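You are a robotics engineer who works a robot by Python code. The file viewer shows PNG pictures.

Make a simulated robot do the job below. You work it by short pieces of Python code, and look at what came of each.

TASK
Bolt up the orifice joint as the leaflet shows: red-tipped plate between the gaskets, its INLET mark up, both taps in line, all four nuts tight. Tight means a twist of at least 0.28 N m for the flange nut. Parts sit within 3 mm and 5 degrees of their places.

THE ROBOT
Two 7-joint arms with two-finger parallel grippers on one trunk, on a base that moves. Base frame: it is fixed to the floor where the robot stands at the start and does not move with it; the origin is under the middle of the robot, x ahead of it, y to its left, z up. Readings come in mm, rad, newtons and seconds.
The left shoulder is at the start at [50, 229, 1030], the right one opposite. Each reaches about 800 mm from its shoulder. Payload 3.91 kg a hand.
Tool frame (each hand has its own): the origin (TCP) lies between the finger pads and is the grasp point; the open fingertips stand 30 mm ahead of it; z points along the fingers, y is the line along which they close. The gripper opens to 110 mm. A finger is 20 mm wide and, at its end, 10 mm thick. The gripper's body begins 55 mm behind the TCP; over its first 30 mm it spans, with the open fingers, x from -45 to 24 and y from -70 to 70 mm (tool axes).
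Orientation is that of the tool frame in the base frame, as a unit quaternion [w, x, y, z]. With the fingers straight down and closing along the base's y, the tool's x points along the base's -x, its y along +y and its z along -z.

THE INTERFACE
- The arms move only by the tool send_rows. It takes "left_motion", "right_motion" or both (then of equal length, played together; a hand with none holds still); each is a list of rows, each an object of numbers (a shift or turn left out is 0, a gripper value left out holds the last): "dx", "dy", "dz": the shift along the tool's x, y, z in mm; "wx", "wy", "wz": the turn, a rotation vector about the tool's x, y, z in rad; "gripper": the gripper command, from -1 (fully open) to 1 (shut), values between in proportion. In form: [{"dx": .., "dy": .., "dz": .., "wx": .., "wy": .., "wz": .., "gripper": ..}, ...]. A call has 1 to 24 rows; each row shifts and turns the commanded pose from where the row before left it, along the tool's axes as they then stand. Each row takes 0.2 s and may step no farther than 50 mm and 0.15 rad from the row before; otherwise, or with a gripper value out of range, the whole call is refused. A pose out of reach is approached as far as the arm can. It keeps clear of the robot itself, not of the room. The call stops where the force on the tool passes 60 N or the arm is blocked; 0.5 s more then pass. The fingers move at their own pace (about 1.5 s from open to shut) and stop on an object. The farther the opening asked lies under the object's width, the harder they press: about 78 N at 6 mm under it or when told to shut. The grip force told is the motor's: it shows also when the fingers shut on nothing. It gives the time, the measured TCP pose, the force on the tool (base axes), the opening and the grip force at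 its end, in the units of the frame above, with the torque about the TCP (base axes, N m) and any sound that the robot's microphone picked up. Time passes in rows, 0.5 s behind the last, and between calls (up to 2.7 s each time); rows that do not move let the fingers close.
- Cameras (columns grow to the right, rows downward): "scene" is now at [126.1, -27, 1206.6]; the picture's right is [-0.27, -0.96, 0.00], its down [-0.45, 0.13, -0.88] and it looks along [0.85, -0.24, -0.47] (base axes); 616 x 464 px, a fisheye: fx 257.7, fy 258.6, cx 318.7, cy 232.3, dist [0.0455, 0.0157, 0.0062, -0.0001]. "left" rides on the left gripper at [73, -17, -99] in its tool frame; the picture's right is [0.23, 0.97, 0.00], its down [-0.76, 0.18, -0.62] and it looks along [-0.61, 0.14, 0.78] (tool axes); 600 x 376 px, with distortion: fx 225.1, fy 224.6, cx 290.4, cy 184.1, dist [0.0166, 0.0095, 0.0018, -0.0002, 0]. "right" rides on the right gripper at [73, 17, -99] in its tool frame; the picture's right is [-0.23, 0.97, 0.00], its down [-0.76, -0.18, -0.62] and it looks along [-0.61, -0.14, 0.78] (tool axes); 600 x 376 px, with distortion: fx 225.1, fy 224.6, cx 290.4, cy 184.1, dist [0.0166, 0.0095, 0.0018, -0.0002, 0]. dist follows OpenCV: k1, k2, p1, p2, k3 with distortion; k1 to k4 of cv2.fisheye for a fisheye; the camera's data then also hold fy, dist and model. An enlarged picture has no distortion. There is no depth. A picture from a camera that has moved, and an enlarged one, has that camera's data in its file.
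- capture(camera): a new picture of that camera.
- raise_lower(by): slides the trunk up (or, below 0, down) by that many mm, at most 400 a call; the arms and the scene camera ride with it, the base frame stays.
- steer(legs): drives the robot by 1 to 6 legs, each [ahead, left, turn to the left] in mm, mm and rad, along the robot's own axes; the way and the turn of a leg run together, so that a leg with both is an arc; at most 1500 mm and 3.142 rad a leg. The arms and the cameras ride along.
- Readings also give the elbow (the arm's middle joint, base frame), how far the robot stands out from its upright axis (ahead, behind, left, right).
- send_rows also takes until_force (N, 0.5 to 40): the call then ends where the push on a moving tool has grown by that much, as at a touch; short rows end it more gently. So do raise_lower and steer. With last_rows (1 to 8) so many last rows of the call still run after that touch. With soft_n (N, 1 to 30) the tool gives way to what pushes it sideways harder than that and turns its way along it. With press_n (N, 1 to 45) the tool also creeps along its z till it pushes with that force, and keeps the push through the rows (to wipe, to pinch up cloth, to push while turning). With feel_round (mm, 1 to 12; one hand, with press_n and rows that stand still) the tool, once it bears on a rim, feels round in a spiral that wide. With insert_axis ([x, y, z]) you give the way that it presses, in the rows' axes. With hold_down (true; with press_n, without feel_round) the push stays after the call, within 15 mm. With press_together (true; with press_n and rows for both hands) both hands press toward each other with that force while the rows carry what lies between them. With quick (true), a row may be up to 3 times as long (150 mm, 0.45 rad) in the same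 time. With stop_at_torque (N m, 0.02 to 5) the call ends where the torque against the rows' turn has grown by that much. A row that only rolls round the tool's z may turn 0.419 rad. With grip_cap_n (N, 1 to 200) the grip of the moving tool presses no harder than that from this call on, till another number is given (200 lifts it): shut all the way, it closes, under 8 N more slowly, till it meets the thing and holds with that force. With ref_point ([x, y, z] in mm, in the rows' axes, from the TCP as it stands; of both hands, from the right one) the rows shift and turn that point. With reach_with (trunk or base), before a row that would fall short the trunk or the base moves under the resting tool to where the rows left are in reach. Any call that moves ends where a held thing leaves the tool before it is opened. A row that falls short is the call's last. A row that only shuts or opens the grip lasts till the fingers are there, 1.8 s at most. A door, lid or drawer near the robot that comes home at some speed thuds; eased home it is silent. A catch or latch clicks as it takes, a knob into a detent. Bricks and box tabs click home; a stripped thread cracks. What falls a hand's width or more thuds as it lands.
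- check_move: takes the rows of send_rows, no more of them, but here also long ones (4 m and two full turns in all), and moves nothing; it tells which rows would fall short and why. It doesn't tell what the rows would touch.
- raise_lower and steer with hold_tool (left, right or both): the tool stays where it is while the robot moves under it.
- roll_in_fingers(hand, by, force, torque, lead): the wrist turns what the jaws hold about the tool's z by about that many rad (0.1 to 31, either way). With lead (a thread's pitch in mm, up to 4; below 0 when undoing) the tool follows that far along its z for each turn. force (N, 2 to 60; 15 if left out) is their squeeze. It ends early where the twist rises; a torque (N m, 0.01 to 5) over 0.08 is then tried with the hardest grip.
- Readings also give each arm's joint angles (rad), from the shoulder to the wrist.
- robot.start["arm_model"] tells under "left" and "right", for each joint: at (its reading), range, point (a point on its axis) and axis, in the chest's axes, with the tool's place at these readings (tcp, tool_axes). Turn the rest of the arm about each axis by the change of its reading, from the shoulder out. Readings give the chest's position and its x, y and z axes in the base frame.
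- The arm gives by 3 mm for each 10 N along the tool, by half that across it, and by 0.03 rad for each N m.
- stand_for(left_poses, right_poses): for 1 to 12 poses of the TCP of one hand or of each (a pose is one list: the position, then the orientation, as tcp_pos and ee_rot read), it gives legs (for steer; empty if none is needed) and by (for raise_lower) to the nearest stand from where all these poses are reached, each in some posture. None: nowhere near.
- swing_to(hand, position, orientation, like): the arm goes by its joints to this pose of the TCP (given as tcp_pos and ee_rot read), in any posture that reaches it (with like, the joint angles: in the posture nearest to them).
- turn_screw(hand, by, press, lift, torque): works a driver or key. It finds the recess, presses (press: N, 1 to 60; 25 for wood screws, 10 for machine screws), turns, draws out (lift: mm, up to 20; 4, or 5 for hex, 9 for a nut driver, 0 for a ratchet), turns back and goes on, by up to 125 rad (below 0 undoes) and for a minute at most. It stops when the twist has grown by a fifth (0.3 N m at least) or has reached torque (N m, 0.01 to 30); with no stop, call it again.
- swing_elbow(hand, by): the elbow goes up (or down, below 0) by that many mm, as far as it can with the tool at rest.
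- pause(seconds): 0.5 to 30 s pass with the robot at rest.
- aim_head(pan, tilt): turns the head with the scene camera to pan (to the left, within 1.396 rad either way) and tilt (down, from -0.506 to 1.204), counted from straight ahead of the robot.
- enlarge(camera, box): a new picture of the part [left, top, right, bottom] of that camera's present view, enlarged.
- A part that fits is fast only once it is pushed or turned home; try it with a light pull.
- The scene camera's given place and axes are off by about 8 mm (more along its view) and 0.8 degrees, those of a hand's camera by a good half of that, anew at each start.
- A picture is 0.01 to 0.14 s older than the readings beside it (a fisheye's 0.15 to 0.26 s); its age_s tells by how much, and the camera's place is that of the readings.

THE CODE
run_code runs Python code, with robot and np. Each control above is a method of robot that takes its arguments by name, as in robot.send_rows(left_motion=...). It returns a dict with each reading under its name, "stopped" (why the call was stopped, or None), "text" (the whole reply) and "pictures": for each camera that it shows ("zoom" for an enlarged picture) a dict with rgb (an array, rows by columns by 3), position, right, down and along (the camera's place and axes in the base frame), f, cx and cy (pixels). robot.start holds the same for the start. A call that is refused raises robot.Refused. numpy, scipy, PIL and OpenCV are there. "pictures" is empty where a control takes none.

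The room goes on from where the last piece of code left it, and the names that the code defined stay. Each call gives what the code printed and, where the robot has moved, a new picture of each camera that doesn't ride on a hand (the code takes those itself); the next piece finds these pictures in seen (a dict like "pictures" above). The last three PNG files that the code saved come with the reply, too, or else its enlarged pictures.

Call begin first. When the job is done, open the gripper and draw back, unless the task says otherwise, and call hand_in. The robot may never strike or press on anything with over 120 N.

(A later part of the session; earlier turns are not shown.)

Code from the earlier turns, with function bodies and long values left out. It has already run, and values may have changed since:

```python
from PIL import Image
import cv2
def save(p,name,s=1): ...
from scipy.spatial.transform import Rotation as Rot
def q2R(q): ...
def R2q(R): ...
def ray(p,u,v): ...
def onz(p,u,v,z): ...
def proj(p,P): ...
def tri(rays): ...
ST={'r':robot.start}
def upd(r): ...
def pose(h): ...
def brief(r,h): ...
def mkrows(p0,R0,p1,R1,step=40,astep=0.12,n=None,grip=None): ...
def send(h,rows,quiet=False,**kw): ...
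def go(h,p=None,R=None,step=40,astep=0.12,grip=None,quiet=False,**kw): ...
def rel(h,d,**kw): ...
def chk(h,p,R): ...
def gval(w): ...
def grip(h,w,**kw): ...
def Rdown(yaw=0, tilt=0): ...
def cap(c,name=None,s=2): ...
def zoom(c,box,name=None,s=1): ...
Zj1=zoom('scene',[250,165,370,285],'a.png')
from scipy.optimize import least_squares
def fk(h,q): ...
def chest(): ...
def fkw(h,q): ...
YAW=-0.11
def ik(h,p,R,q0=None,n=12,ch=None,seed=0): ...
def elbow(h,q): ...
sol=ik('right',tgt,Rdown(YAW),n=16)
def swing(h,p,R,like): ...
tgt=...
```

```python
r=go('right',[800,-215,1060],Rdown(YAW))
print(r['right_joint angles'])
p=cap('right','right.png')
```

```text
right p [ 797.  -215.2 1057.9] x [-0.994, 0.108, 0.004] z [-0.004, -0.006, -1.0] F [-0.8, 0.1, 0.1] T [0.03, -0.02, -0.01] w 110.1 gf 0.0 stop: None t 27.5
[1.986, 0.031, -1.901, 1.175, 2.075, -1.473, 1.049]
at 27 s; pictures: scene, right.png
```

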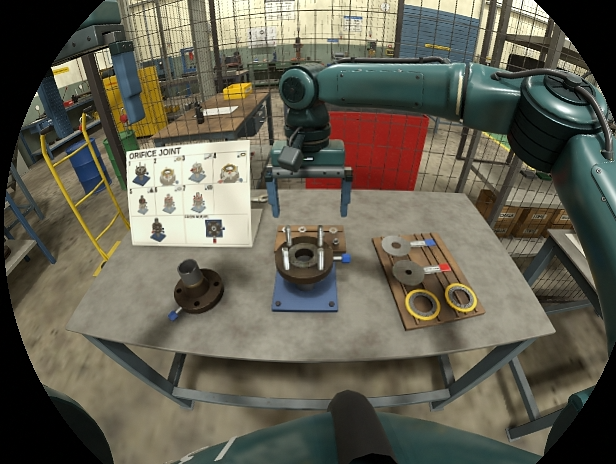

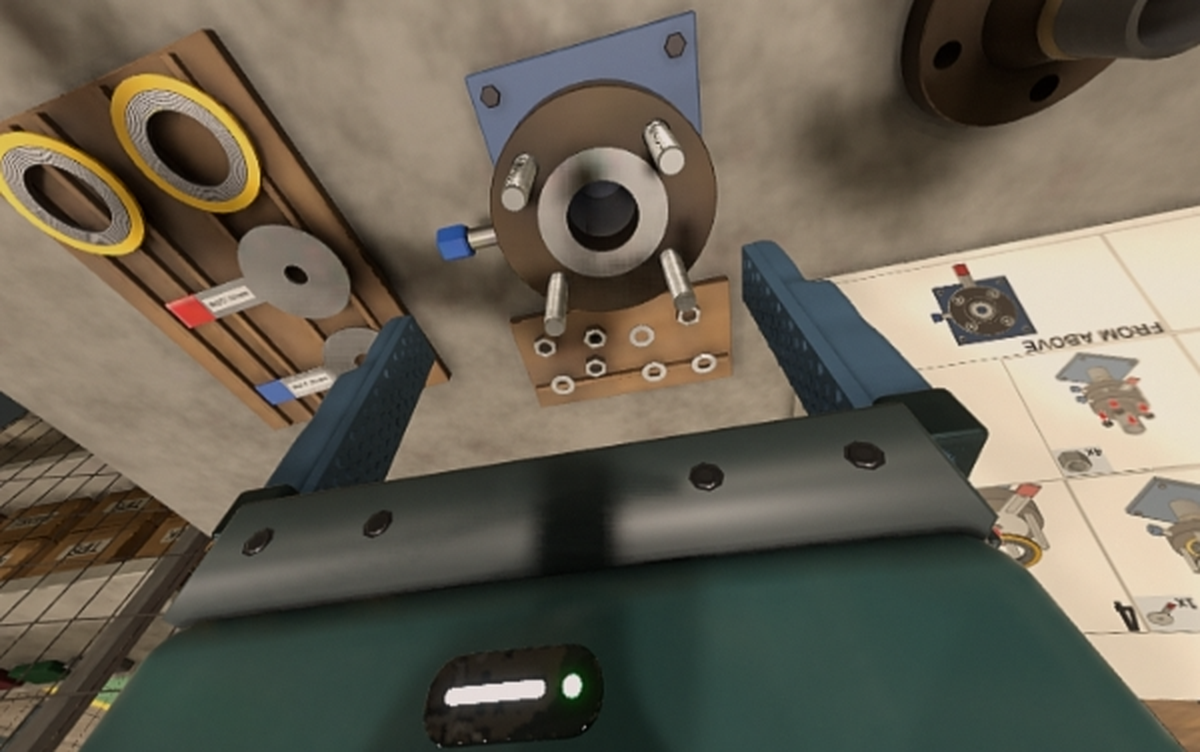

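```python
z1=zoom('right',[245,115,375,225],'a.png')
z2=zoom('right',[225,25,375,175],'b.png')
z3=zoom('scene',[270,215,355,265],'c.png')
print({k:v for k,v in z1.items() if k!='rgb'},z1['rgb'].shape)
```

```text
{'position': array([ 726.8, -189.1, 1156.3]), 'right': array([ 0.33,  0.94, -0.01]), 'down': array([ 0.74, -0.26,  0.62]), 'along': array([ 0.58, -0.21, -0.78]), 'f': 769.4, 'cx': 233.1, 'cy': 236.6, 'age_s': 0.039} (377, 600, 3)
at 27 s; pictures: a.png, b.png, c.png
```

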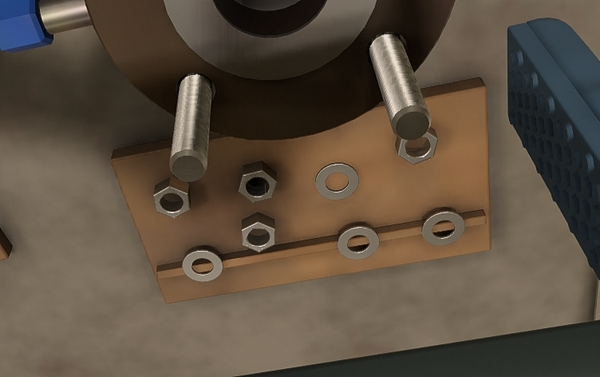

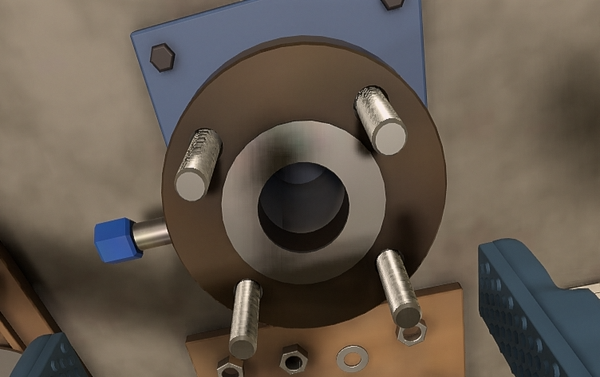

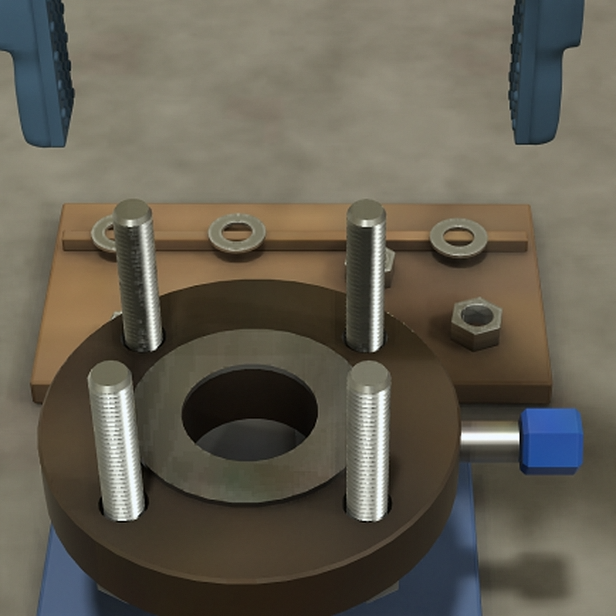

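```python
def zoom_at(c,P,rad,name=None,base=None):
    # enlarge round a world point P, radius rad (mm)
    b=base if base is not None else cap(c)
    P=np.array(P,float);o=np.array(b['position']);d=P-o;d/=np.linalg.norm(d)
    e1=np.cross(d,b['down']);e1/=np.linalg.norm(e1);e2=np.cross(d,e1)
    uv=proj(b,[P+rad*e1,P-rad*e1,P+rad*e2,P-rad*e2])
    H,W=b['rgb'].shape[:2]
    box=[max(0,uv[:,0].min()),max(0,uv[:,1].min()),min(W,uv[:,0].max()),min(H,uv[:,1].max())]
    return zoom(c,box,name)
def sheet(ps,name,cols=3):
    ims=[p['rgb'] if isinstance(p,dict) else p for p in ps]
    H=max(i.shape[0] for i in ims);W=max(i.shape[1] for i in ims)
    rows=(len(ims)+cols-1)//cols
    S=np.zeros((rows*H,cols*W,3),np.uint8)
    for k,i in enumerate(ims): S[(k//cols)*H:(k//cols)*H+i.shape[0],(k%cols)*W:(k%cols)*W+i.shape[1]]=i
    Image.fromarray(S).save(name)
Pj=tri([ray(z2,304,204),ray(Zj1,271,231)]);print(Pj)
for a,b in [((191,186),(367,166)),((390,137),(153,166)),((243,349),(365,66)),((407,315),(176,66))]:
    print(tri([ray(z2,*a),ray(Zj1,*b)]))
J0=Pj[0]
CAL=[]
for yaw,zz in [(-0.11,1030),(-0.9,1030),(-1.65,1050),(0.7,1030),(1.5,1050),(2.3,1030),(3.03,1040)]:
    R=Rdown(yaw)
    pt=np.array([J0[0],J0[1],zz])-R[:,0]*25
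    r=go('right',pt,R,astep=0.14)
    upd(robot.pause(seconds=0.5))
    full=cap('right')
    z=zoom_at('right',J0+[0,0,15],68,base=full);z['tcp']=pose('right');z['full']=full
    CAL.append(z)
sheet(CAL,'a.png');save(full,'b.png',2)
```

```text
(array([ 812.7 , -211.35,  909.72]), [2.7162527192336747, 2.716252719233699])
(array([ 777.46, -242.93,  957.51]), [3.120326610882968, 3.1203266108830756])
(array([ 783.73, -173.61,  959.38]), [1.7662159440171041, 1.7662159440171479])
(array([ 845.95, -250.36,  957.8 ]), [2.9375198601849024, 2.937519860184901])
(array([ 849.79, -181.46,  960.78]), [1.7288082060677175, 1.7288082060677001])
right p [ 838.2 -214.7 1028.7] x [-0.994, 0.112, 0.002] z [-0.002, 0.002, -1.0] F [0.4, -0.2, 0.0] T [-0.01, -0.04, -0.02] w 110.1 gf 0.1 stop: None t 28.4
right p [ 829.8 -231.2 1030.4] x [-0.62, 0.785, -0.001] z [0.003, 0.001, -1.0] F [0.7, 0.2, -0.4] T [0.0, 0.01, 0.0] w 110.1 gf 0.1 stop: None t 30.4
right p [ 809.9 -234.6 1051. ] x [0.089, 0.996, -0.003] z [0.003, -0.003, -1.0] F [0.4, 1.5, 0.1] T [0.0, -0.02, -0.02] w 110.1 gf 0.0 stop: None t 32.5
right p [ 831.4 -196.6 1030.9] x [-0.76, -0.649, 0.003] z [-0.004, 0.0, -1.0] F [0.5, -0.8, 0.2] T [-0.01, -0.02, 0.02] w 110.1 gf 0.0 stop: None t 36.7
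right p [ 814.9 -183.8 1048.6] x [-0.073, -0.997, 0.003] z [-0.0, -0.003, -1.0] F [0.0, 0.6, 0.0] T [0.02, 0.02, 0.0] w 110.1 gf 0.0 stop: None t 38.9
right p [ 795.8 -194.3 1029.5] x [0.672, -0.741, 0.001] z [0.003, 0.001, -1.0] F [0.1, 0.0, -0.2] T [0.01, 0.0, 0.01] w 110.1 gf 0.0 stop: None t 41.0
right p [ 787.6 -205.2 1040.2] x [0.994, -0.11, -0.002] z [-0.002, 0.002, -1.0] F [0.1, 0.3, -0.6] T [0.01, -0.06, -0.01] w 110.1 gf 0.1 stop: None t 43.1
at 44 s; pictures: scene, a.png, b.png
```

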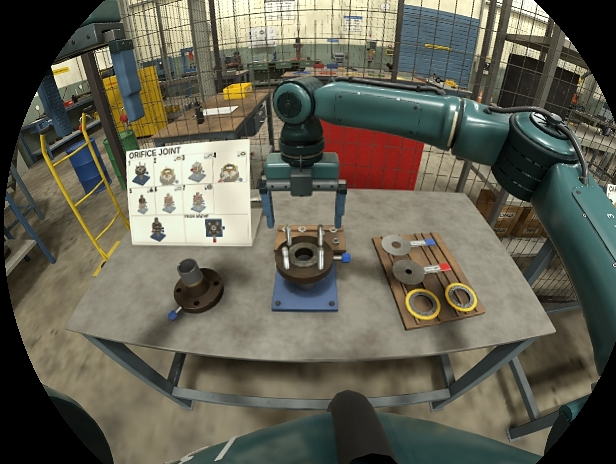

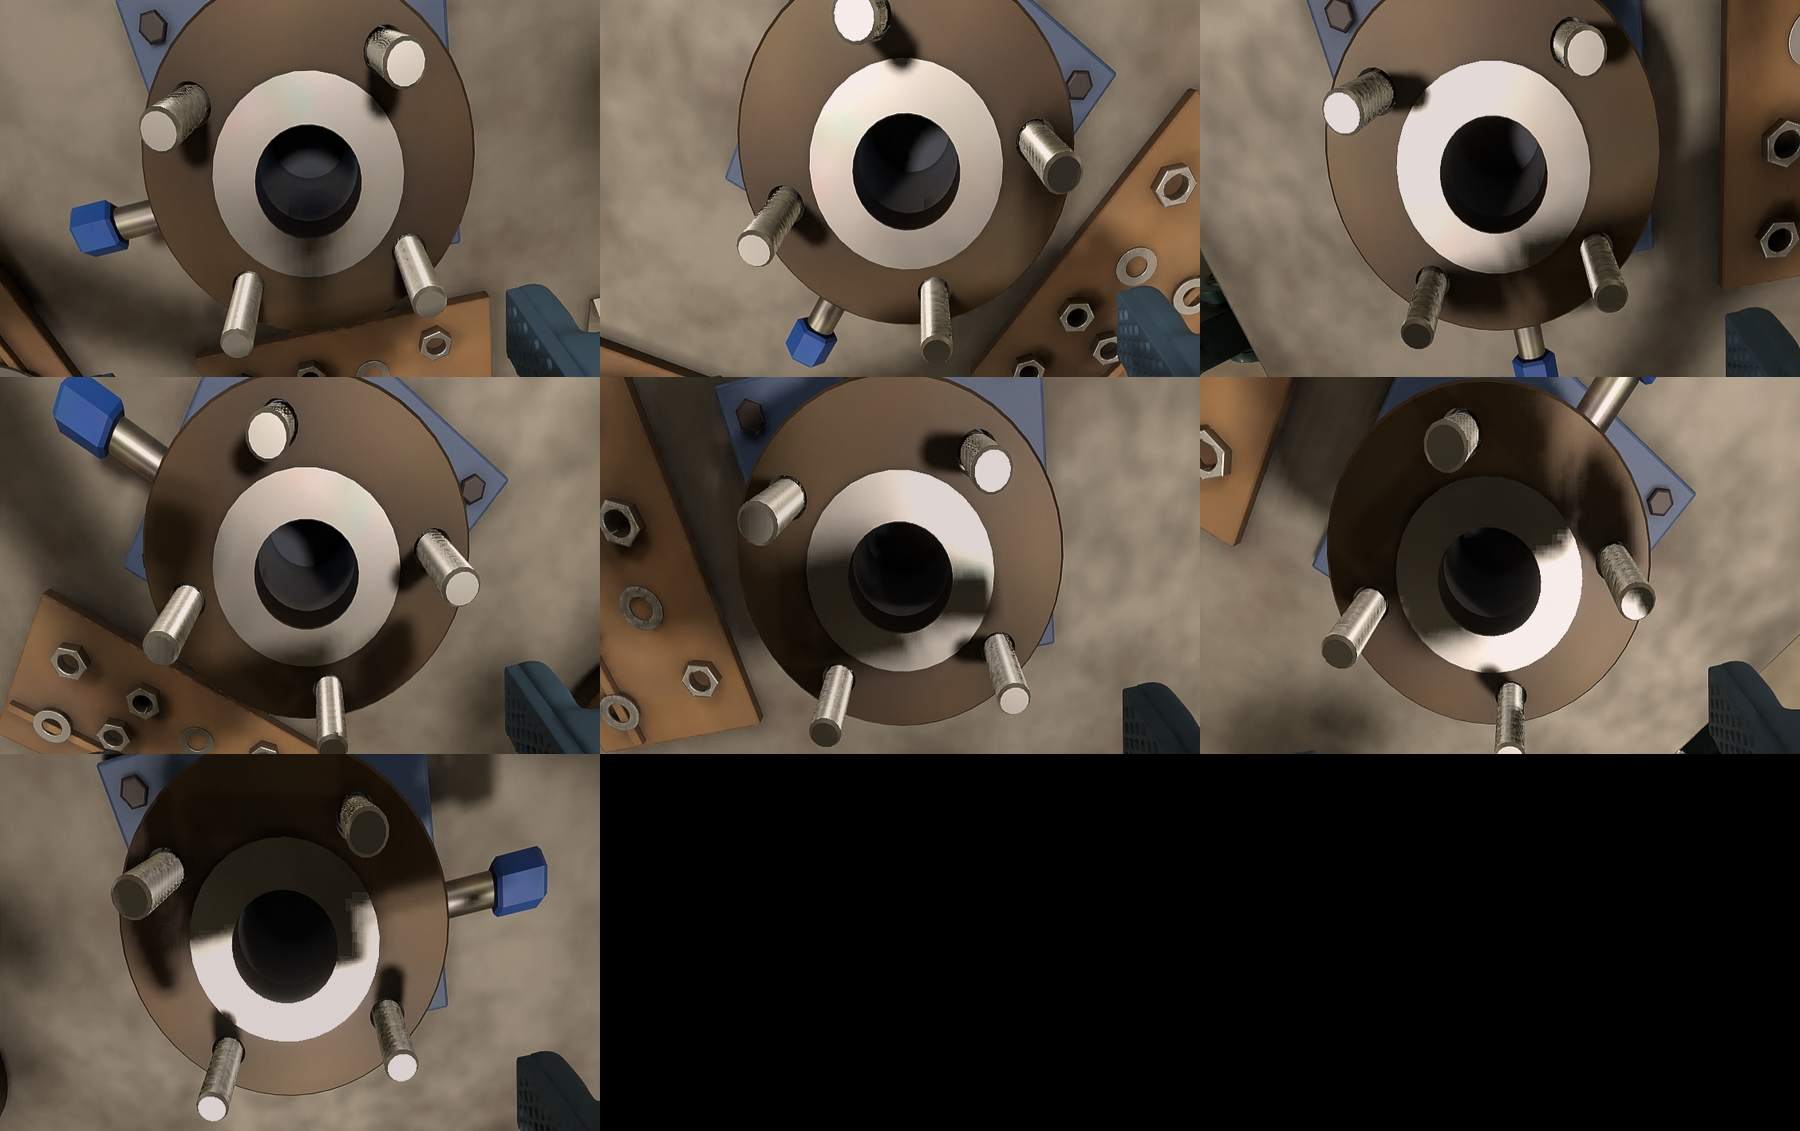

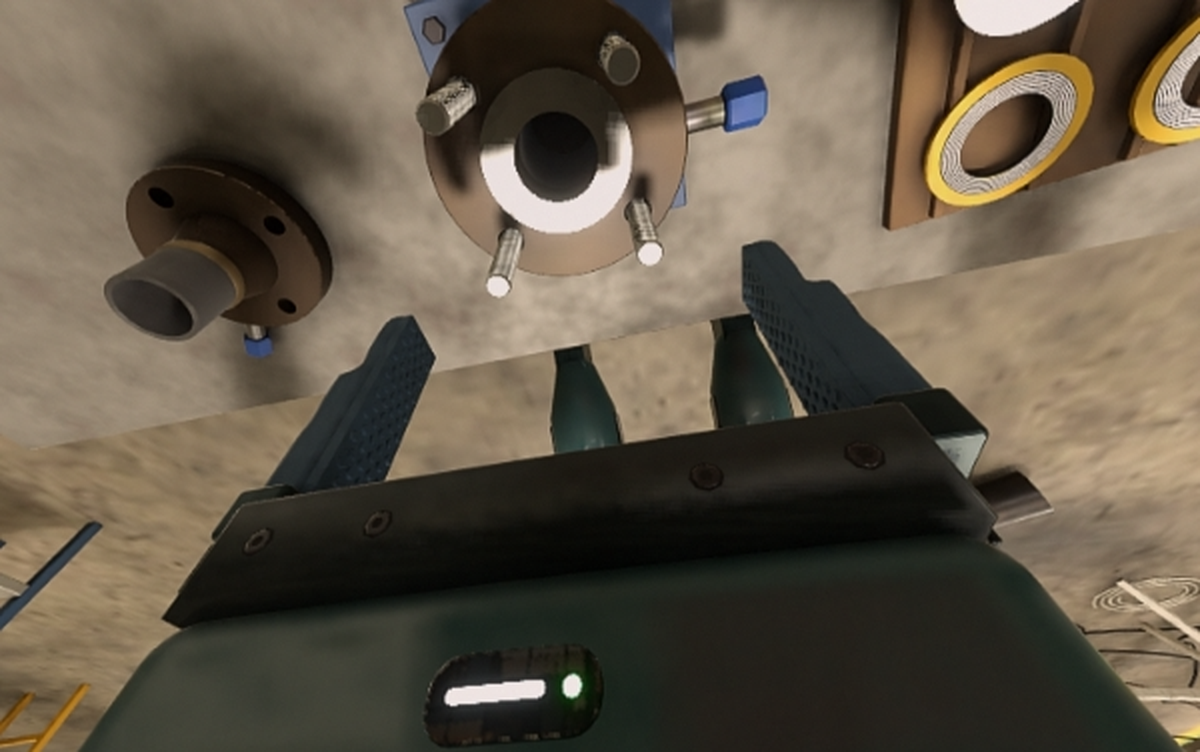

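```python
from scipy.ndimage import map_coordinates,gaussian_filter
obs={0:dict(A=(158,130),B=(404,63),C=(429,301),D=(236,343)),1:dict(A=(155,250),D=(337,349),B=(254,18),C=(463,173)),
2:dict(A=(217,333),D=(409,295),B=(142,113),C=(386,51)),3:dict(D=(161,271),A=(267,58),B=(461,210)),
4:dict(D=(158,146),A=(392,92),B=(414,321),C=(225,356)),5:dict(D=(244,68),A=(436,226),C=(138,274)),6:dict(D=(367,77),A=(401,312),B=(211,354),C=(131,144))}
def corr(p,e):
    M=np.stack([p['right'],p['down'],p['along']],1)
    U,_,Vt=np.linalg.svd(M);M=U@Vt
    q=dict(p);q['position']=np.array(p['position'])+M@e[:3]
    M2=M@Rot.from_rotvec(e[3:6]).as_matrix()
    q['right'],q['down'],q['along']=M2[:,0],M2[:,1],M2[:,2];return q
def pproj(p,P):
    if 'dist' in p: return proj(p,P)
    P=np.atleast_2d(P)-p['position'];z=P@p['along']
    return np.stack([p['cx']+p['f']*(P@p['right'])/z,p['cy']+p['f']*(P@p['down'])/z],1)
def studs(c,rb,th,z): return {k:np.array([c[0]+rb*np.cos(th+a),c[1]+rb*np.sin(th+a),z]) for k,a in dict(C=np.pi/4,B=3*np.pi/4,A=5*np.pi/4,D=7*np.pi/4).items()}
def res(x):
    e=x[:6];S=studs(x[6:8],x[8],x[9],x[10]);o=[]
    for i,d in obs.items():
        p=corr(CAL[i],e)
        for k,uv in d.items(): o+=list(pproj(p,S[k])[0]-uv)
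    return np.r_[o,e[:3]/4*0.7,e[3:]/0.008*0.7]
o=least_squares(res,np.r_[np.zeros(6),813,-211,49,-0.1,958],x_scale='jac')
x0=o.x;print(x0[:3],np.degrees(x0[3:6]),x0[6:],np.degrees(x0[9]),np.sqrt(np.mean(o.fun[:-6]**2)))
print(o.fun)
```

```text
[ 3.74 -4.05 -5.53] [ 0.01 -0.02 -0.7 ] [ 812.99 -205.76   51.59   -0.1   947.73] -5.801515276804653 1.5260204162286166
[ 2.59  0.74  1.75 -0.01  2.02  2.11  1.56  0.59 -1.4   0.98 -1.81  2.44 -2.59  1.35 -1.79  2.39 -0.69 -0.9   0.68 -0.14 -0.12 -2.3  -2.9  -0.14  0.55 -0.63
  1.09 -0.53  0.93 -0.77 -1.58  1.11 -0.24  0.56  0.67  1.6   0.08  0.69  2.16 -0.93  0.98 -4.22  2.21 -1.93 -1.87  0.74 -0.5  -0.32  0.38 -1.9  -1.29 -0.56
  0.65 -0.71 -0.97  0.02 -0.04 -1.07]
at 44 s; pictures: none, as the robot has not moved
```

```python
J0=np.array([813,-206,905.])
def Rt(yaw,tilt=0,side=0): return Rdown(yaw,tilt)@Rot.from_euler('x',side).as_matrix()
for pt,R in [([800,-130,1050],Rt(1.5,0,0)),([790,-270,1060],Rt(1.5,0.35,0)),([830,-120,1060],Rt(-0.11)),([830,-300,1060],Rt(-0.11)),([780,-210,1040],Rt(-0.11,0.45)),
             ([820,-280,1050],Rt(-0.11,0.1,0.45)),([820,-150,1050],Rt(-0.11,0.1,-0.45)),([800,-215,1140],Rt(-0.11,0.0)),([825,-210,1010],Rt(-0.11,0.0))]:
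    r=go('right',pt,R,astep=0.14)
    upd(robot.pause(seconds=0.5))
    full=cap('right')
    z=zoom_at('right',J0+[0,0,20],72,base=full);z['tcp']=pose('right');z['full']=full
    CAL.append(z)
sheet(CAL[7:],'a.png')
```

```text
right p [ 800.5 -131.1 1048.1] x [-0.075, -0.997, 0.001] z [0.001, -0.001, -1.0] F [0.6, -0.3, 0.5] T [0.0, 0.0, 0.0] w 110.1 gf 0.1 stop: None t 46.1
right p [ 790.2 -270.4 1061.8] x [-0.063, -0.937, -0.343] z [0.031, 0.342, -0.939] F [-0.1, 0.1, 0.7] T [-0.01, 0.01, 0.0] w 110.1 gf 0.0 stop: None t 47.9
right p [ 830.7 -120.  1060.1] x [-0.993, 0.114, 0.0] z [0.0, 0.0, -1.0] F [-0.1, 0.4, -0.5] T [0.02, 0.03, 0.01] w 110.1 gf 0.0 stop: None t 51.2
right p [ 829.1 -300.5 1059.2] x [-0.994, 0.11, -0.004] z [0.004, 0.002, -1.0] F [0.0, -0.5, -0.6] T [0.01, 0.02, 0.02] w 110.1 gf 0.0 stop: None t 53.1
right p [ 782.4 -208.9 1038.7] x [-0.896, 0.095, -0.433] z [0.431, -0.048, -0.901] F [-0.1, 0.1, 0.0] T [0.0, 0.03, -0.03] w 110.1 gf 0.0 stop: None t 54.8
right p [ 816.6 -279.5 1052.1] x [-0.988, 0.116, -0.101] z [0.039, -0.444, -0.895] F [0.0, 0.0, -0.1] T [0.0, -0.01, 0.0] w 110.1 gf 0.1 stop: None t 56.7
right p [ 818.8 -149.1 1049.7] x [-0.989, 0.111, -0.099] z [0.138, 0.428, -0.893] F [0.3, -0.1, 0.3] T [0.0, 0.0, 0.01] w 110.1 gf 0.1 stop: None t 58.9
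right p [ 802.2 -216.  1140. ] x [-0.994, 0.11, 0.002] z [-0.002, -0.006, -1.0] F [0.2, -1.0, 0.5] T [0.01, 0.0, -0.03] w 110.1 gf 0.1 stop: None t 60.8
right p [ 824.5 -210.5 1010.6] x [-0.994, 0.112, 0.004] z [-0.004, 0.004, -1.0] F [-0.1, 0.1, -0.6] T [-0.01, 0.01, 0.01] w 110.1 gf 0.2 stop: None t 62.6
at 63 s; pictures: scene, a.png
```

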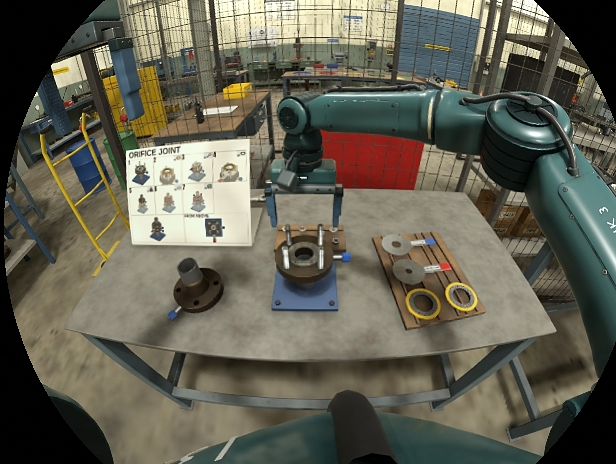

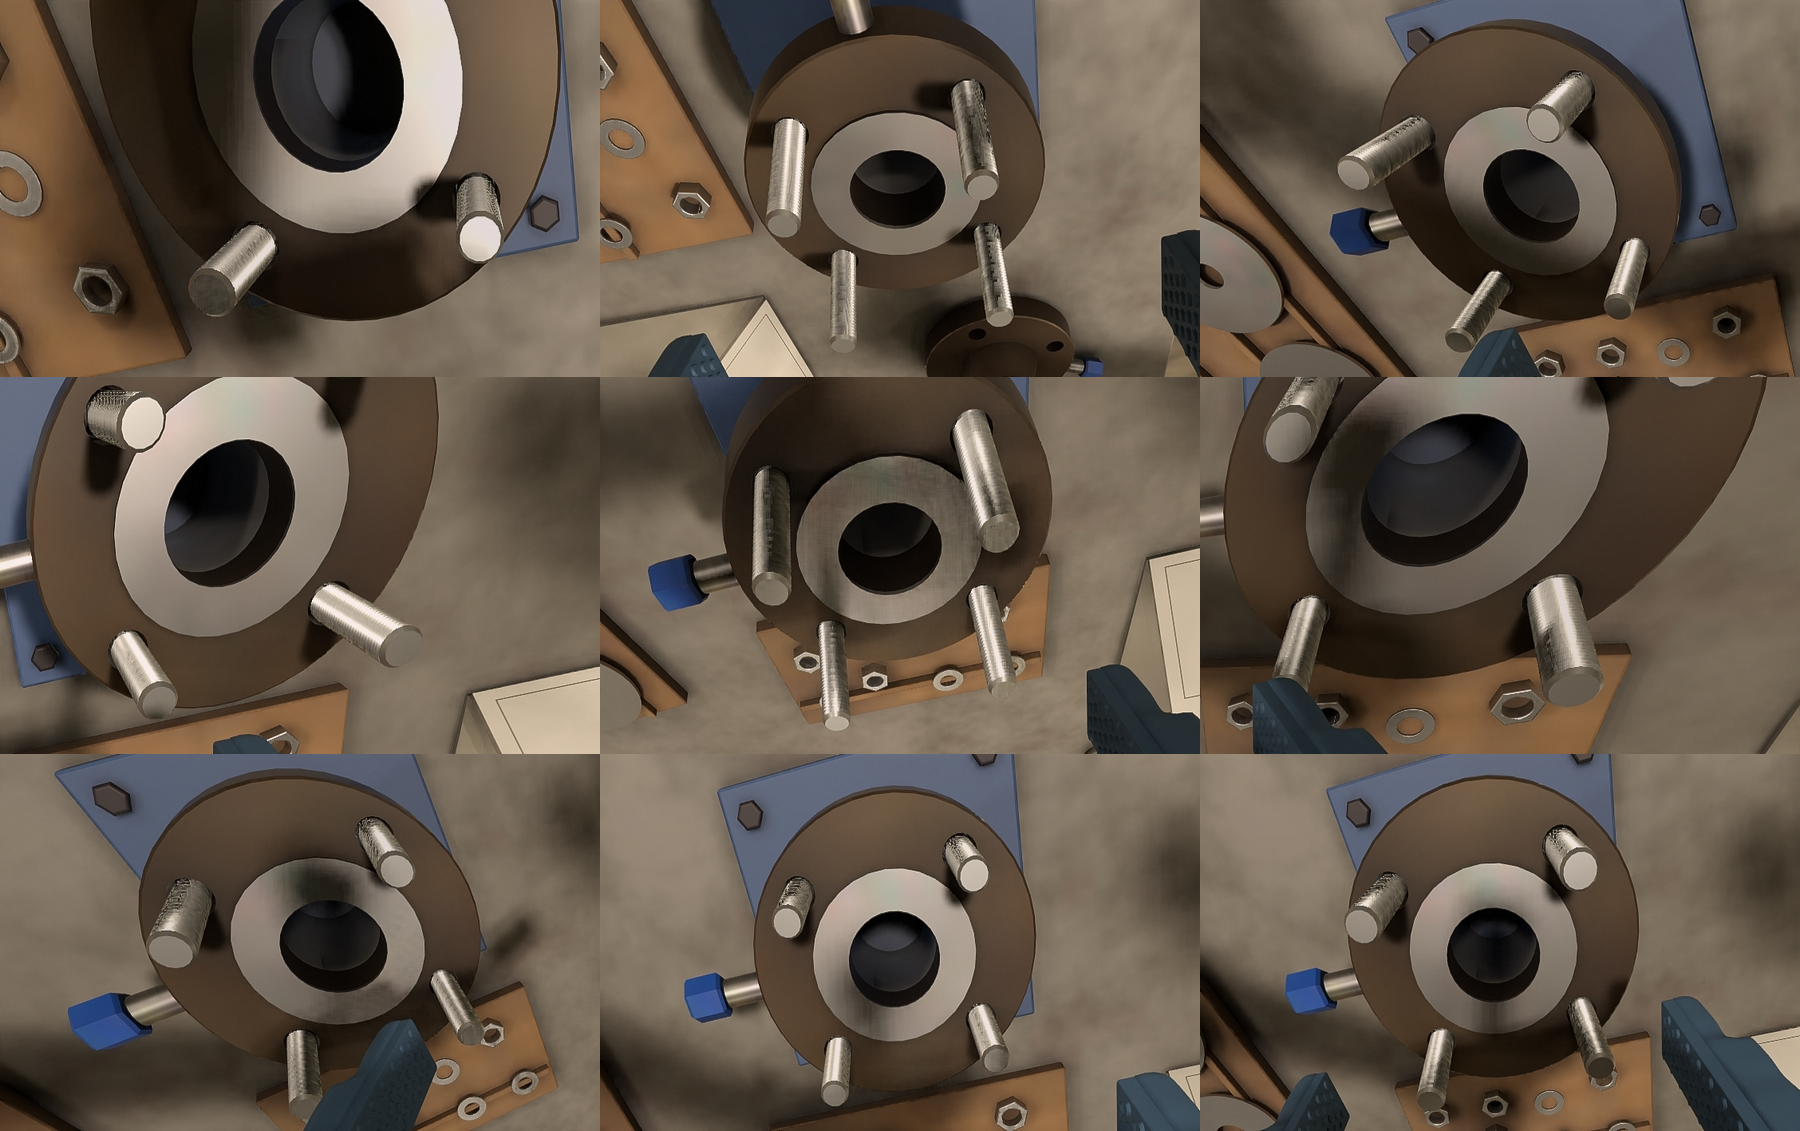

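```python
obs.update({7:dict(C=(211,293),B=(480,238)),8:dict(D=(182,223),A=(381,186),C=(243,343),B=(399,317)),9:dict(A=(153,173),B=(343,125),C=(419,307),D=(259,341)),
10:dict(A=(143,45),D=(158,325),C=(402,268)),11:dict(A=(171,209),B=(400,155),D=(237,345),C=(403,312)),12:dict(A=(86,62),C=(373,310)),
13:dict(A=(172,196),B=(397,116),C=(470,282),D=(303,352)),14:dict(A=(188,168),B=(373,121),C=(395,306),D=(235,340)),15:dict(A=(161,171),B=(380,115),C=(401,312),D=(230,341))})
o=least_squares(res,x0,x_scale='jac')
x0=o.x;print(x0[:3],np.degrees(x0[3:6]),x0[6:],np.degrees(x0[9]),np.sqrt(np.mean(o.fun[:-6]**2)))
print(o.fun)
def circ(c,r,n=72,a0=0,a1=2*np.pi):
    a=np.linspace(a0,a1,n,endpoint=False);return np.stack([c[0]+r*np.cos(a),c[1]+r*np.sin(a),np.full(n,c[2])],1)
def edges(p,pts3,w=6,pol=0,thr=6,cen=None):
    # edge points near a projected closed curve; pol=+1: brighter outside
    uv=pproj(p,pts3);t=np.roll(uv,-1,0)-np.roll(uv,1,0);t/=np.linalg.norm(t,axis=1)[:,None]+1e-9
    nrm=np.stack([t[:,1],-t[:,0]],1)
    if np.mean(np.sum(nrm*(uv-uv.mean(0)),1))<0:nrm=-nrm
    if '_g' not in p: p['_g']=gaussian_filter(p['rgb'].astype(float),(0.7,0.7,0))
    g=p['_g'];H,W=g.shape[:2];s=np.arange(-w,w+.01,.25);out=[]
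    for i in range(len(uv)):
        q=uv[i]+s[:,None]*nrm[i]
        if q[:,0].min()<1 or q[:,1].min()<1 or q[:,0].max()>W-2 or q[:,1].max()>H-2: continue
        v=np.stack([map_coordinates(g[...,c],[q[:,1],q[:,0]],order=1) for c in range(3)],1)
        d=(v[4:]-v[:-4])
        m=np.linalg.norm(d,axis=1)/np.sqrt(3) if pol==0 else pol*d.mean(1)
        k=int(np.argmax(m))
        if m[k]<thr or k==0 or k==len(m)-1: continue
        lo,hi=max(0,k-3),min(len(m),k+4);ww=np.maximum(m[lo:hi]-0.6*m[k],0)
        out.append(uv[i]+nrm[i]*np.sum(ww*s[2:-2][lo:hi])/ww.sum())
    return np.array(out).reshape(-1,2)
def backz(p,uv,z):
    uv=np.atleast_2d(uv)
    if 'dist' in p: return np.array([onz(p,u,v,z) for u,v in uv])
    d=((uv[:,0]-p['cx'])/p['f'])[:,None]*p['right']+((uv[:,1]-p['cy'])/p['f'])[:,None]*p['down']+p['along']
    return p['position']+d*((z-p['position'][2])/d[:,2])[:,None]
def draw(p,curves,pts=None,s=1):
    im=cv2.resize(p['rgb'],None,fx=s,fy=s,interpolation=cv2.INTER_CUBIC).copy()
    for c in curves:
        for u,v in pproj(p,c): cv2.circle(im,(int(round((u+.5)*s-.5)),int(round((v+.5)*s-.5))),1,(0,255,0),-1)
    if pts is not None:
        for u,v in pts: cv2.circle(im,(int(round((u+.5)*s-.5)),int(round((v+.5)*s-.5))),1,(255,0,0),-1)
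    return im
e=x0[:6]
print(tri([ray(corr(CAL[8],e),297,189),ray(corr(CAL[14],e),294,205),ray(corr(CAL[9],e),331,196),ray(corr(CAL[11],e),290,171)]))
```

```text
[ 3.58  1.46 -6.9 ] [ 0.31 -0.32 -0.17] [ 813.14 -205.88   49.27   -0.11  960.72] -6.486686980928213 1.8323179129586074
[ 3.32  1.47  3.1   0.99  2.94  3.54  1.9   2.04 -1.56  1.67 -1.62  3.66 -1.91  1.6  -1.11  3.19 -0.5  -0.88  0.65  0.    0.82 -2.25 -2.6   0.5   0.81  0.8
  2.15  0.81  1.8   0.86 -1.24  1.88 -0.52  1.86  0.21  2.37 -0.16  1.35  1.84  0.18  0.68 -2.79  1.33 -0.67 -2.2   1.56 -1.    0.46 -0.24 -1.15 -1.54 -0.16
 -0.84 -3.3  -1.21 -4.14 -0.45 -1.6   0.34 -2.95 -0.46 -0.5   1.23 -0.92  0.44  0.99 -0.69 -0.32 -2.24  1.33 -1.49  0.55 -2.9   0.57  0.11  0.52  2.5   3.29
 -0.59  2.86 -1.89  1.89 -0.61 -0.65  0.09 -1.31  0.56 -6.06  1.04 -1.2   1.4  -3.37 -0.06 -2.01  1.9  -3.98  3.85 -1.68 -2.65  0.36 -1.18 -0.53 -0.26 -0.55
 -1.78  0.4   1.39 -1.25 -0.59 -0.6  -0.34 -0.24  0.37  3.61  0.63  0.25 -1.21  0.47 -0.5  -0.26]
(array([ 812.71, -205.64,  910.4 ]), [0.9534570313096917, 0.19200221679140891, 0.568764408867157, 0.34329659780853333])
at 63 s; pictures: none, as the robot has not moved
```

```python
def viewfix(p,d):
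    # small rigid shift of the whole hand (pose noise), about its TCP
    t=p['tcp'][0];Rm=Rot.from_rotvec(d[3:]).as_matrix();q=dict(p)
    q['position']=t+Rm@(p['position']-t)+d[:3]
    for k in('right','down','along'):q[k]=Rm@p[k]
    return q
N=len(CAL)
X=np.r_[x0,910.3,20.4,36.5,5.0,np.zeros(6*N)]
for it in range(3):
    e=X[:6];S=studs(X[6:8],X[8],X[9],X[10]);E=[]
    for i,p0 in enumerate(CAL):
        if '_g' not in p0: p0['_g']=gaussian_filter(p0['rgb'].astype(float),(0.7,0.7,0))
        p=corr(viewfix(p0,X[15+6*i:21+6*i]),e);c=[X[6],X[7],X[11]]
        w=7 if it==0 else 3
        E.append(dict(b=edges(p,circ(c,X[12]),w,+1,8),f=edges(p,circ(c,X[13]),w,-1,8)))
    def res2(X):
        e=X[:6];S=studs(X[6:8],X[8],X[9],X[10]);o=[]
        for i,p0 in enumerate(CAL):
            d=X[15+6*i:21+6*i];p=corr(viewfix(p0,d),e)
            for k,uv in obs[i].items(): o+=list((pproj(p,S[k])[0]-uv)/0.7)
            for k,rr in (('b',X[12]),('f',X[13])):
                P=backz(p,E[i][k],X[11]);o+=list((np.hypot(P[:,0]-X[6],P[:,1]-X[7])-rr)/0.35)
            o+=list(d[:3]/0.25)+list(d[3:]/0.002)
        return np.r_[o,e[:3]/4,e[3:]/0.008,X[14]-5]
    o=least_squares(res2,X,x_scale='jac',loss='soft_l1',max_nfev=15);X=o.x
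    print(X[:3],np.degrees(X[3:6]),X[6:14],np.degrees(X[9]),o.cost)
print(np.c_[X[15:].reshape(-1,6)[:,:3],1000*X[15:].reshape(-1,6)[:,3:]])
Cv=np.linalg.inv(o.jac.T@o.jac);sd=np.sqrt(np.diag(Cv));print(sd[:3],np.degrees(sd[3:6]),sd[6:14])
ER=X[:6].copy()
ims=[]
for i in (0,8,11,15):
    p=corr(viewfix(CAL[i],X[15+6*i:21+6*i]),ER);S=studs(X[6:8],X[8],X[9],X[10]);c=[X[6],X[7],X[11]]
    ims.append(draw(p,[circ(c,X[12]),circ(c,X[13]),circ([X[6],X[7],X[11]-1.6],63.5)]+[circ(s,5,16) for s in S.values()]))
sheet(ims,'a.png',2)
```

```text
[ 1.72  0.97 -6.69] [0.11 0.11 0.07] [ 813.23 -205.91   48.95   -0.11  961.56  913.24   20.26   36.25] -6.457617310659551 230.94779745706163
[ 1.74  0.98 -6.72] [0.11 0.11 0.07] [ 813.24 -205.91   48.98   -0.11  961.48  913.12   20.27   36.27] -6.4522246681179745 150.0554991166184
[ 1.74  0.98 -6.72] [0.11 0.11 0.07] [ 813.24 -205.91   48.98   -0.11  961.48  913.12   20.27   36.27] -6.4523020300250185 150.10799477428853
[[ 0.62  0.73  0.57  0.81 -1.16 -0.56]
 [-0.01 -0.41  0.74 -3.1  -1.52 -1.18]
 [-0.07  0.07 -1.31  1.45 -0.06 -0.84]
 [-0.03  0.58  0.06  1.31  0.11 -0.41]
 [ 0.18  0.22  0.34  0.62  0.53  0.4 ]
 [-0.21 -0.17 -0.64 -1.3  -0.71  0.39]
 [ 0.04  0.25 -0.29  0.88  0.02  0.18]
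 [ 0.04 -1.08 -0.13 -0.12 -0.28  0.29]
 [-0.03 -0.4   0.03 -1.36 -1.81 -0.03]
 [-0.04 -0.23  0.14 -6.52 -0.66 -0.6 ]
 [ 0.04 -0.12  0.23  3.28 -0.13  0.7 ]
 [ 0.42 -0.14  0.14  0.21 -0.65  0.13]
 [-0.37  0.18 -0.35 -0.73  0.78 -1.85]
 [-0.11  0.2  -0.16  1.23  0.17  2.01]
 [-0.29 -0.24 -0.03 -3.65  0.74  0.75]
 [ 0.13  0.33 -0.02  2.2  -0.37  0.02]]
[0.26 0.47 0.49] [0.07 0.09 0.09] [0.12 0.14 0.12 0.   0.69 0.74 0.05 0.08]
at 63 s; pictures: a.png
```

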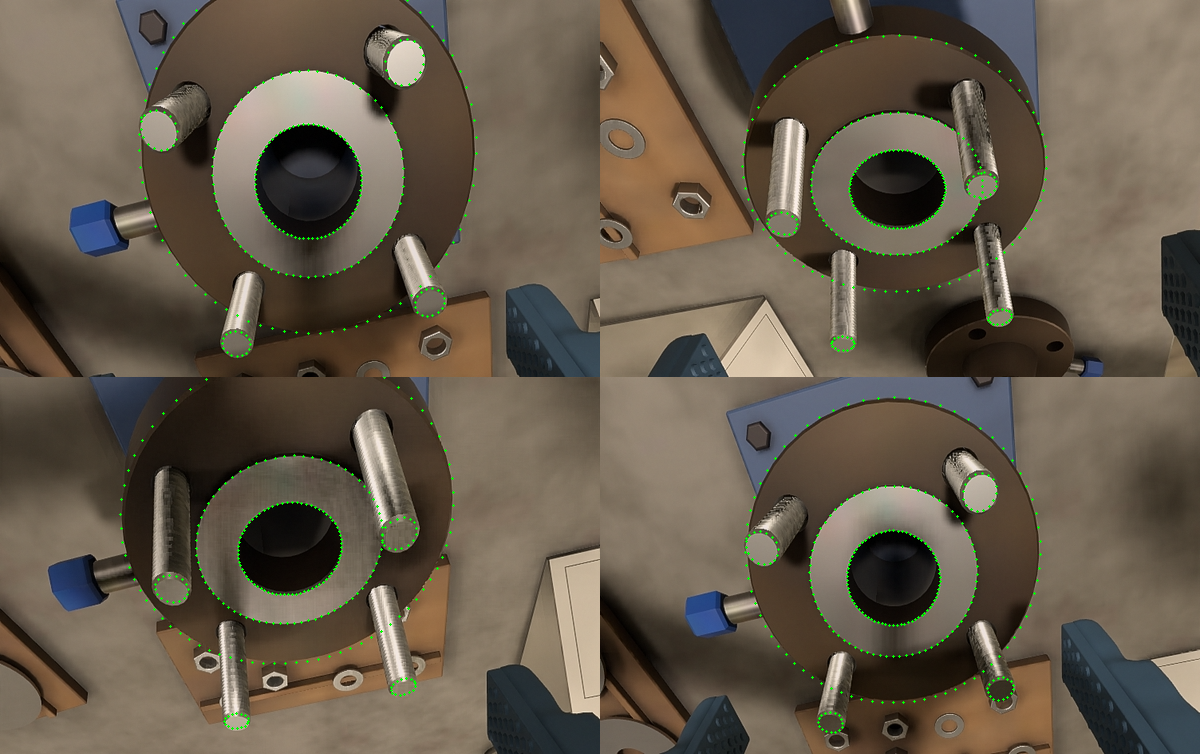

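```python
def corr(p,e):
    M=np.stack([p['right'],p['down'],p['along']],1)
    U,_,Vt=np.linalg.svd(M);M=U@Vt
    q=dict(p);q['position']=np.array(p['position'])+M@e[:3]
    M2=M@Rot.from_rotvec(e[3:6]).as_matrix()
    q['right'],q['down'],q['along']=M2[:,0],M2[:,1],M2[:,2]
    if len(e)>6:
        q['f']=p['f']*(1+e[6])
        if 'fy' in p:q['fy']=p['fy']*(1+e[6])
    return q
def res3(X):
    e=np.r_[X[:6],X[14]];S=studs(X[6:8],X[8],X[9],X[10]);o=[]
    for i,p0 in enumerate(CAL):
        d=X[15+6*i:21+6*i];p=corr(viewfix(p0,d),e)
        for k,uv in obs[i].items(): o+=list((pproj(p,S[k])[0]-uv)/0.7)
        for k,rr in (('b',X[12]),('f',X[13])):
            P=backz(p,E[i][k],X[11]);o+=list((np.hypot(P[:,0]-X[6],P[:,1]-X[7])-rr)/0.35)
        o+=list(d[:3]/0.25)+list(d[3:]/0.002)
    return np.r_[o,e[:3]/4,e[3:6]/0.008,X[14]/0.02]
X3=X.copy();X3[14]=0
o=least_squares(res3,X3,x_scale='jac',loss='soft_l1',max_nfev=25);X3=o.x
print(X3[:3],np.degrees(X3[3:6]),X3[6:14],np.degrees(X3[9]),'f%',X3[14]*100,o.cost)
print(np.c_[X3[15:].reshape(-1,6)[:,:3],1000*X3[15:].reshape(-1,6)[:,3:]])
ER3=np.r_[X3[:6],X3[14]]
t,R=pose('right');w=ST['r']['right_width']
ims=[]
for sg in (-1,1):
    z=zoom_at('right',t+R@[0,sg*w/2,22],22)
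    cur=[np.array([t+R@[x,sg*w/2,30] for x in np.linspace(-10,10,11)]),np.array([t+R@[10,sg*w/2,zz] for zz in np.linspace(10,30,11)]),np.array([t+R@[-10,sg*w/2,zz] for zz in np.linspace(10,30,11)]),np.array([t+R@[10,sg*(w/2+y),30] for y in np.linspace(0,10,6)])]
    z['rgb']=np.clip(z['rgb']*1.6,0,255).astype(np.uint8)
    ims+=[draw(z,cur),draw(corr(z,ER),cur),draw(corr(z,ER3),cur)]
sheet(ims,'a.png',3)
```

```text
[ 1.72  0.88 -6.52] [0.09 0.12 0.07] [ 813.24 -205.9    48.99   -0.11  961.43  913.02   20.28   36.29] -6.449106446386869 f% -0.15033250845597182 149.85454975096215
[[ 0.62  0.74  0.57  0.75 -1.19 -0.55]
 [-0.   -0.4   0.75 -3.12 -1.54 -1.17]
 [-0.07  0.07 -1.3   1.42 -0.06 -0.81]
 [-0.03  0.58  0.06  1.33  0.06 -0.44]
 [ 0.18  0.22  0.34  0.67  0.5   0.4 ]
 [-0.21 -0.17 -0.66 -1.25 -0.7   0.41]
 [ 0.04  0.26 -0.29  0.88  0.04  0.17]
 [ 0.03 -1.04 -0.11 -0.16 -0.26  0.28]
 [-0.02 -0.39  0.01 -1.54 -1.77 -0.02]
 [-0.03 -0.23  0.14 -6.11 -0.69 -0.5 ]
 [ 0.04 -0.13  0.27  3.   -0.12  0.62]
 [ 0.38 -0.13  0.14  0.18 -0.71  0.11]
 [-0.39  0.17 -0.28 -0.75  0.82 -1.9 ]
 [-0.12  0.2  -0.14  1.5   0.17  2.09]
 [-0.27 -0.25 -0.05 -3.75  0.74  0.73]
 [ 0.13  0.34 -0.04  2.18 -0.34  0.03]]
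at 63 s; pictures: a.png
```

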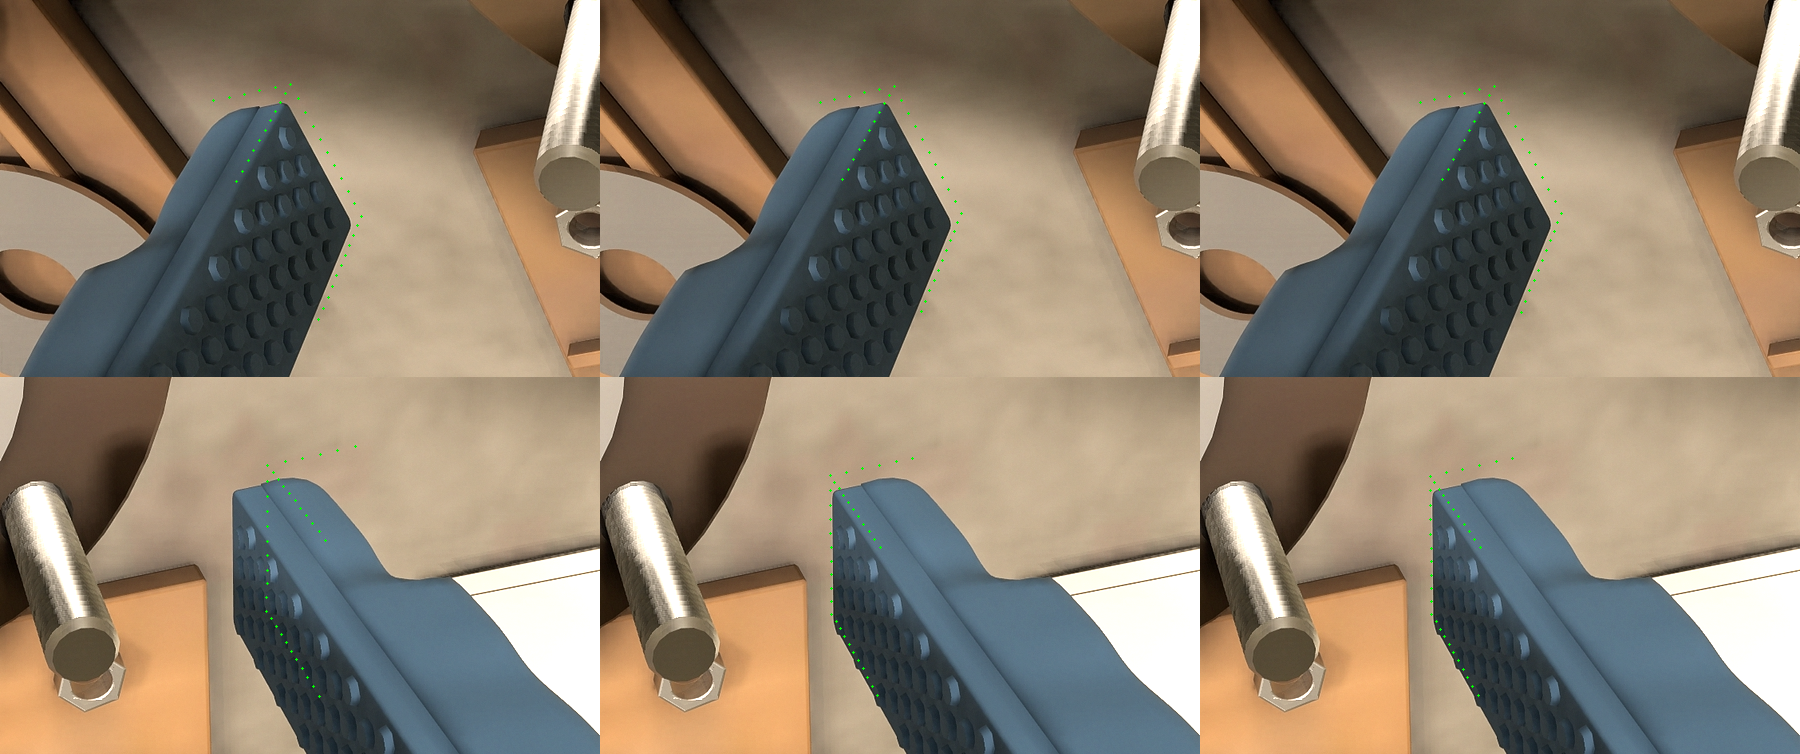

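```python
JC=np.array([813.24,-205.9,913.1]);JY=np.radians(-6.45);ZS=961.5
def err(h,p,R):
    p0,R0=pose(h);return np.array(p)-p0,Rot.from_matrix(R@R0.T).as_rotvec()
def fine(h,p,R,tol=0.4,atol=0.004,n=4,show=False,**kw):
    for i in range(n):
        d,a=err(h,p,R)
        if show:print(d,a*1000)
        if np.linalg.norm(d)<tol and np.linalg.norm(a)<atol:break
        r=go(h,p,R,quiet=True,**kw)
        if r['stopped']:print('STOP',r['stopped']);break
    d,a=err(h,p,R);print('fine err',d,(a*1000).round(1));return ST['r']
tp=np.r_[JC[:2],1000]
go('right',tp,Rdown(JY),grip=gval(46))
fine('right',tp,Rdown(JY),show=True)
go('right',np.r_[JC[:2],952],Rdown(JY),step=20)
fine('right',np.r_[JC[:2],952],Rdown(JY),show=True)
r=send('right',[dict(dz=0.8)]*18,until_force=3);print(r['text'])
cap('right','a.png')
```

```text
right p [ 813.2 -205.9 1000. ] x [-0.994, 0.112, -0.004] z [0.004, -0.002, -1.0] F [-0.2, 0.0, 0.6] T [-0.01, 0.02, -0.01] w 46.2 gf 0.0 stop: None t 64.0
[0.04 0.   0.  ] [ 2.22  3.88 -0.47]
[0.14 0.   0.  ] [ 2.22  3.88 -0.47]
[ 0.84  0.2  -1.2 ] [ 1.66 -6.11 -2.46]
[-0.96 -1.2   2.1 ] [-10.33  -5.43  -2.46]
fine err [0.64 0.6  0.3 ] [4.2 3.8 7.5]
right p [ 816.4 -204.7  953.6] x [-0.994, 0.112, -0.002] z [0.002, -0.002, -1.0] F [-0.5, -0.2, -0.3] T [-0.01, 0.02, 0.0] w 46.2 gf 0.1 stop: None t 66.8
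[-3.16 -1.2  -1.6 ] [ 2.11  1.89 -0.47]
[ 2.54 -0.2   0.7 ] [ 0.23  4.   -2.46]
[-1.56  0.4  -0.2 ] [-0.34 -5.99 -2.57]
[ 2.24  0.2  -0.7 ] [0.11 2.   5.53]
fine err [-1.26 -0.7   0.7 ] [ 0.1  2.  -2.5]
right p [ 814.1 -206.1  942.2] x [-0.994, 0.11, -0.004] z [0.004, -0.0, -1.0] F [-0.3, -0.1, 0.5] T [-0.04, -0.03, 0.01] w 46.2 gf 0.1 stop: stopped in row 15 (right hand): the force on the tool changed by as much as was asked; the commanded pose now lies on the row's line, as far along as the tool got t 72.5
clock: 72.5
left_tcp_pos: [704.1, 38.9, 1280.6]
left_ee_rot: [0.002, 0.055, 0.998, 0.001]
left_wrist_force: [-0.7, 0.9, 0.4]
left_wrist_torque: [-0.06, 0.0, 0.02]
left_width: 109.8
left_finger_force: 0.1
left_joint angles: [2.852, 0.702, -2.347, 1.555, -0.723, 1.822, -2.559]
left_elbow: [474.2, 213.0, 1381.7]
right_tcp_pos: [814.1, -206.1, 942.2]
right_ee_rot: [0.002, 0.055, 0.998, 0.0]
right_wrist_force: [-0.3, -0.1, 0.5]
right_wrist_torque: [-0.04, -0.03, 0.01]
right_width: 46.2
right_finger_force: 0.1
right_joint angles: [1.799, -0.026, -2.014, 1.127, 1.981, -1.281, 1.045]
right_elbow: [623.6, -426.7, 1210.6]
right joints allow a turn about the tool's z of: [2.094, -4.014]
trunk travel left (down, up): [-368.0, 135.0]
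robot x, y, heading: [297.9, -189.6, -0.11]
stands out: [562.0, 295.0, 493.0, 295.0]
chest position: [296.6, -188.7, 1147.9]
chest axes: [[0.9942, -0.1071, 0.0], [0.1071, 0.9942, 0.0], [0.0, 0.0, 1.0]]
head pan, tilt: [0.0, 0.702]
stopped in row 15 (right hand): the force on the tool changed by as much as was asked; the commanded pose now lies on the row's line, as far along as the tool got
at 73 s; pictures: scene, a.png
```

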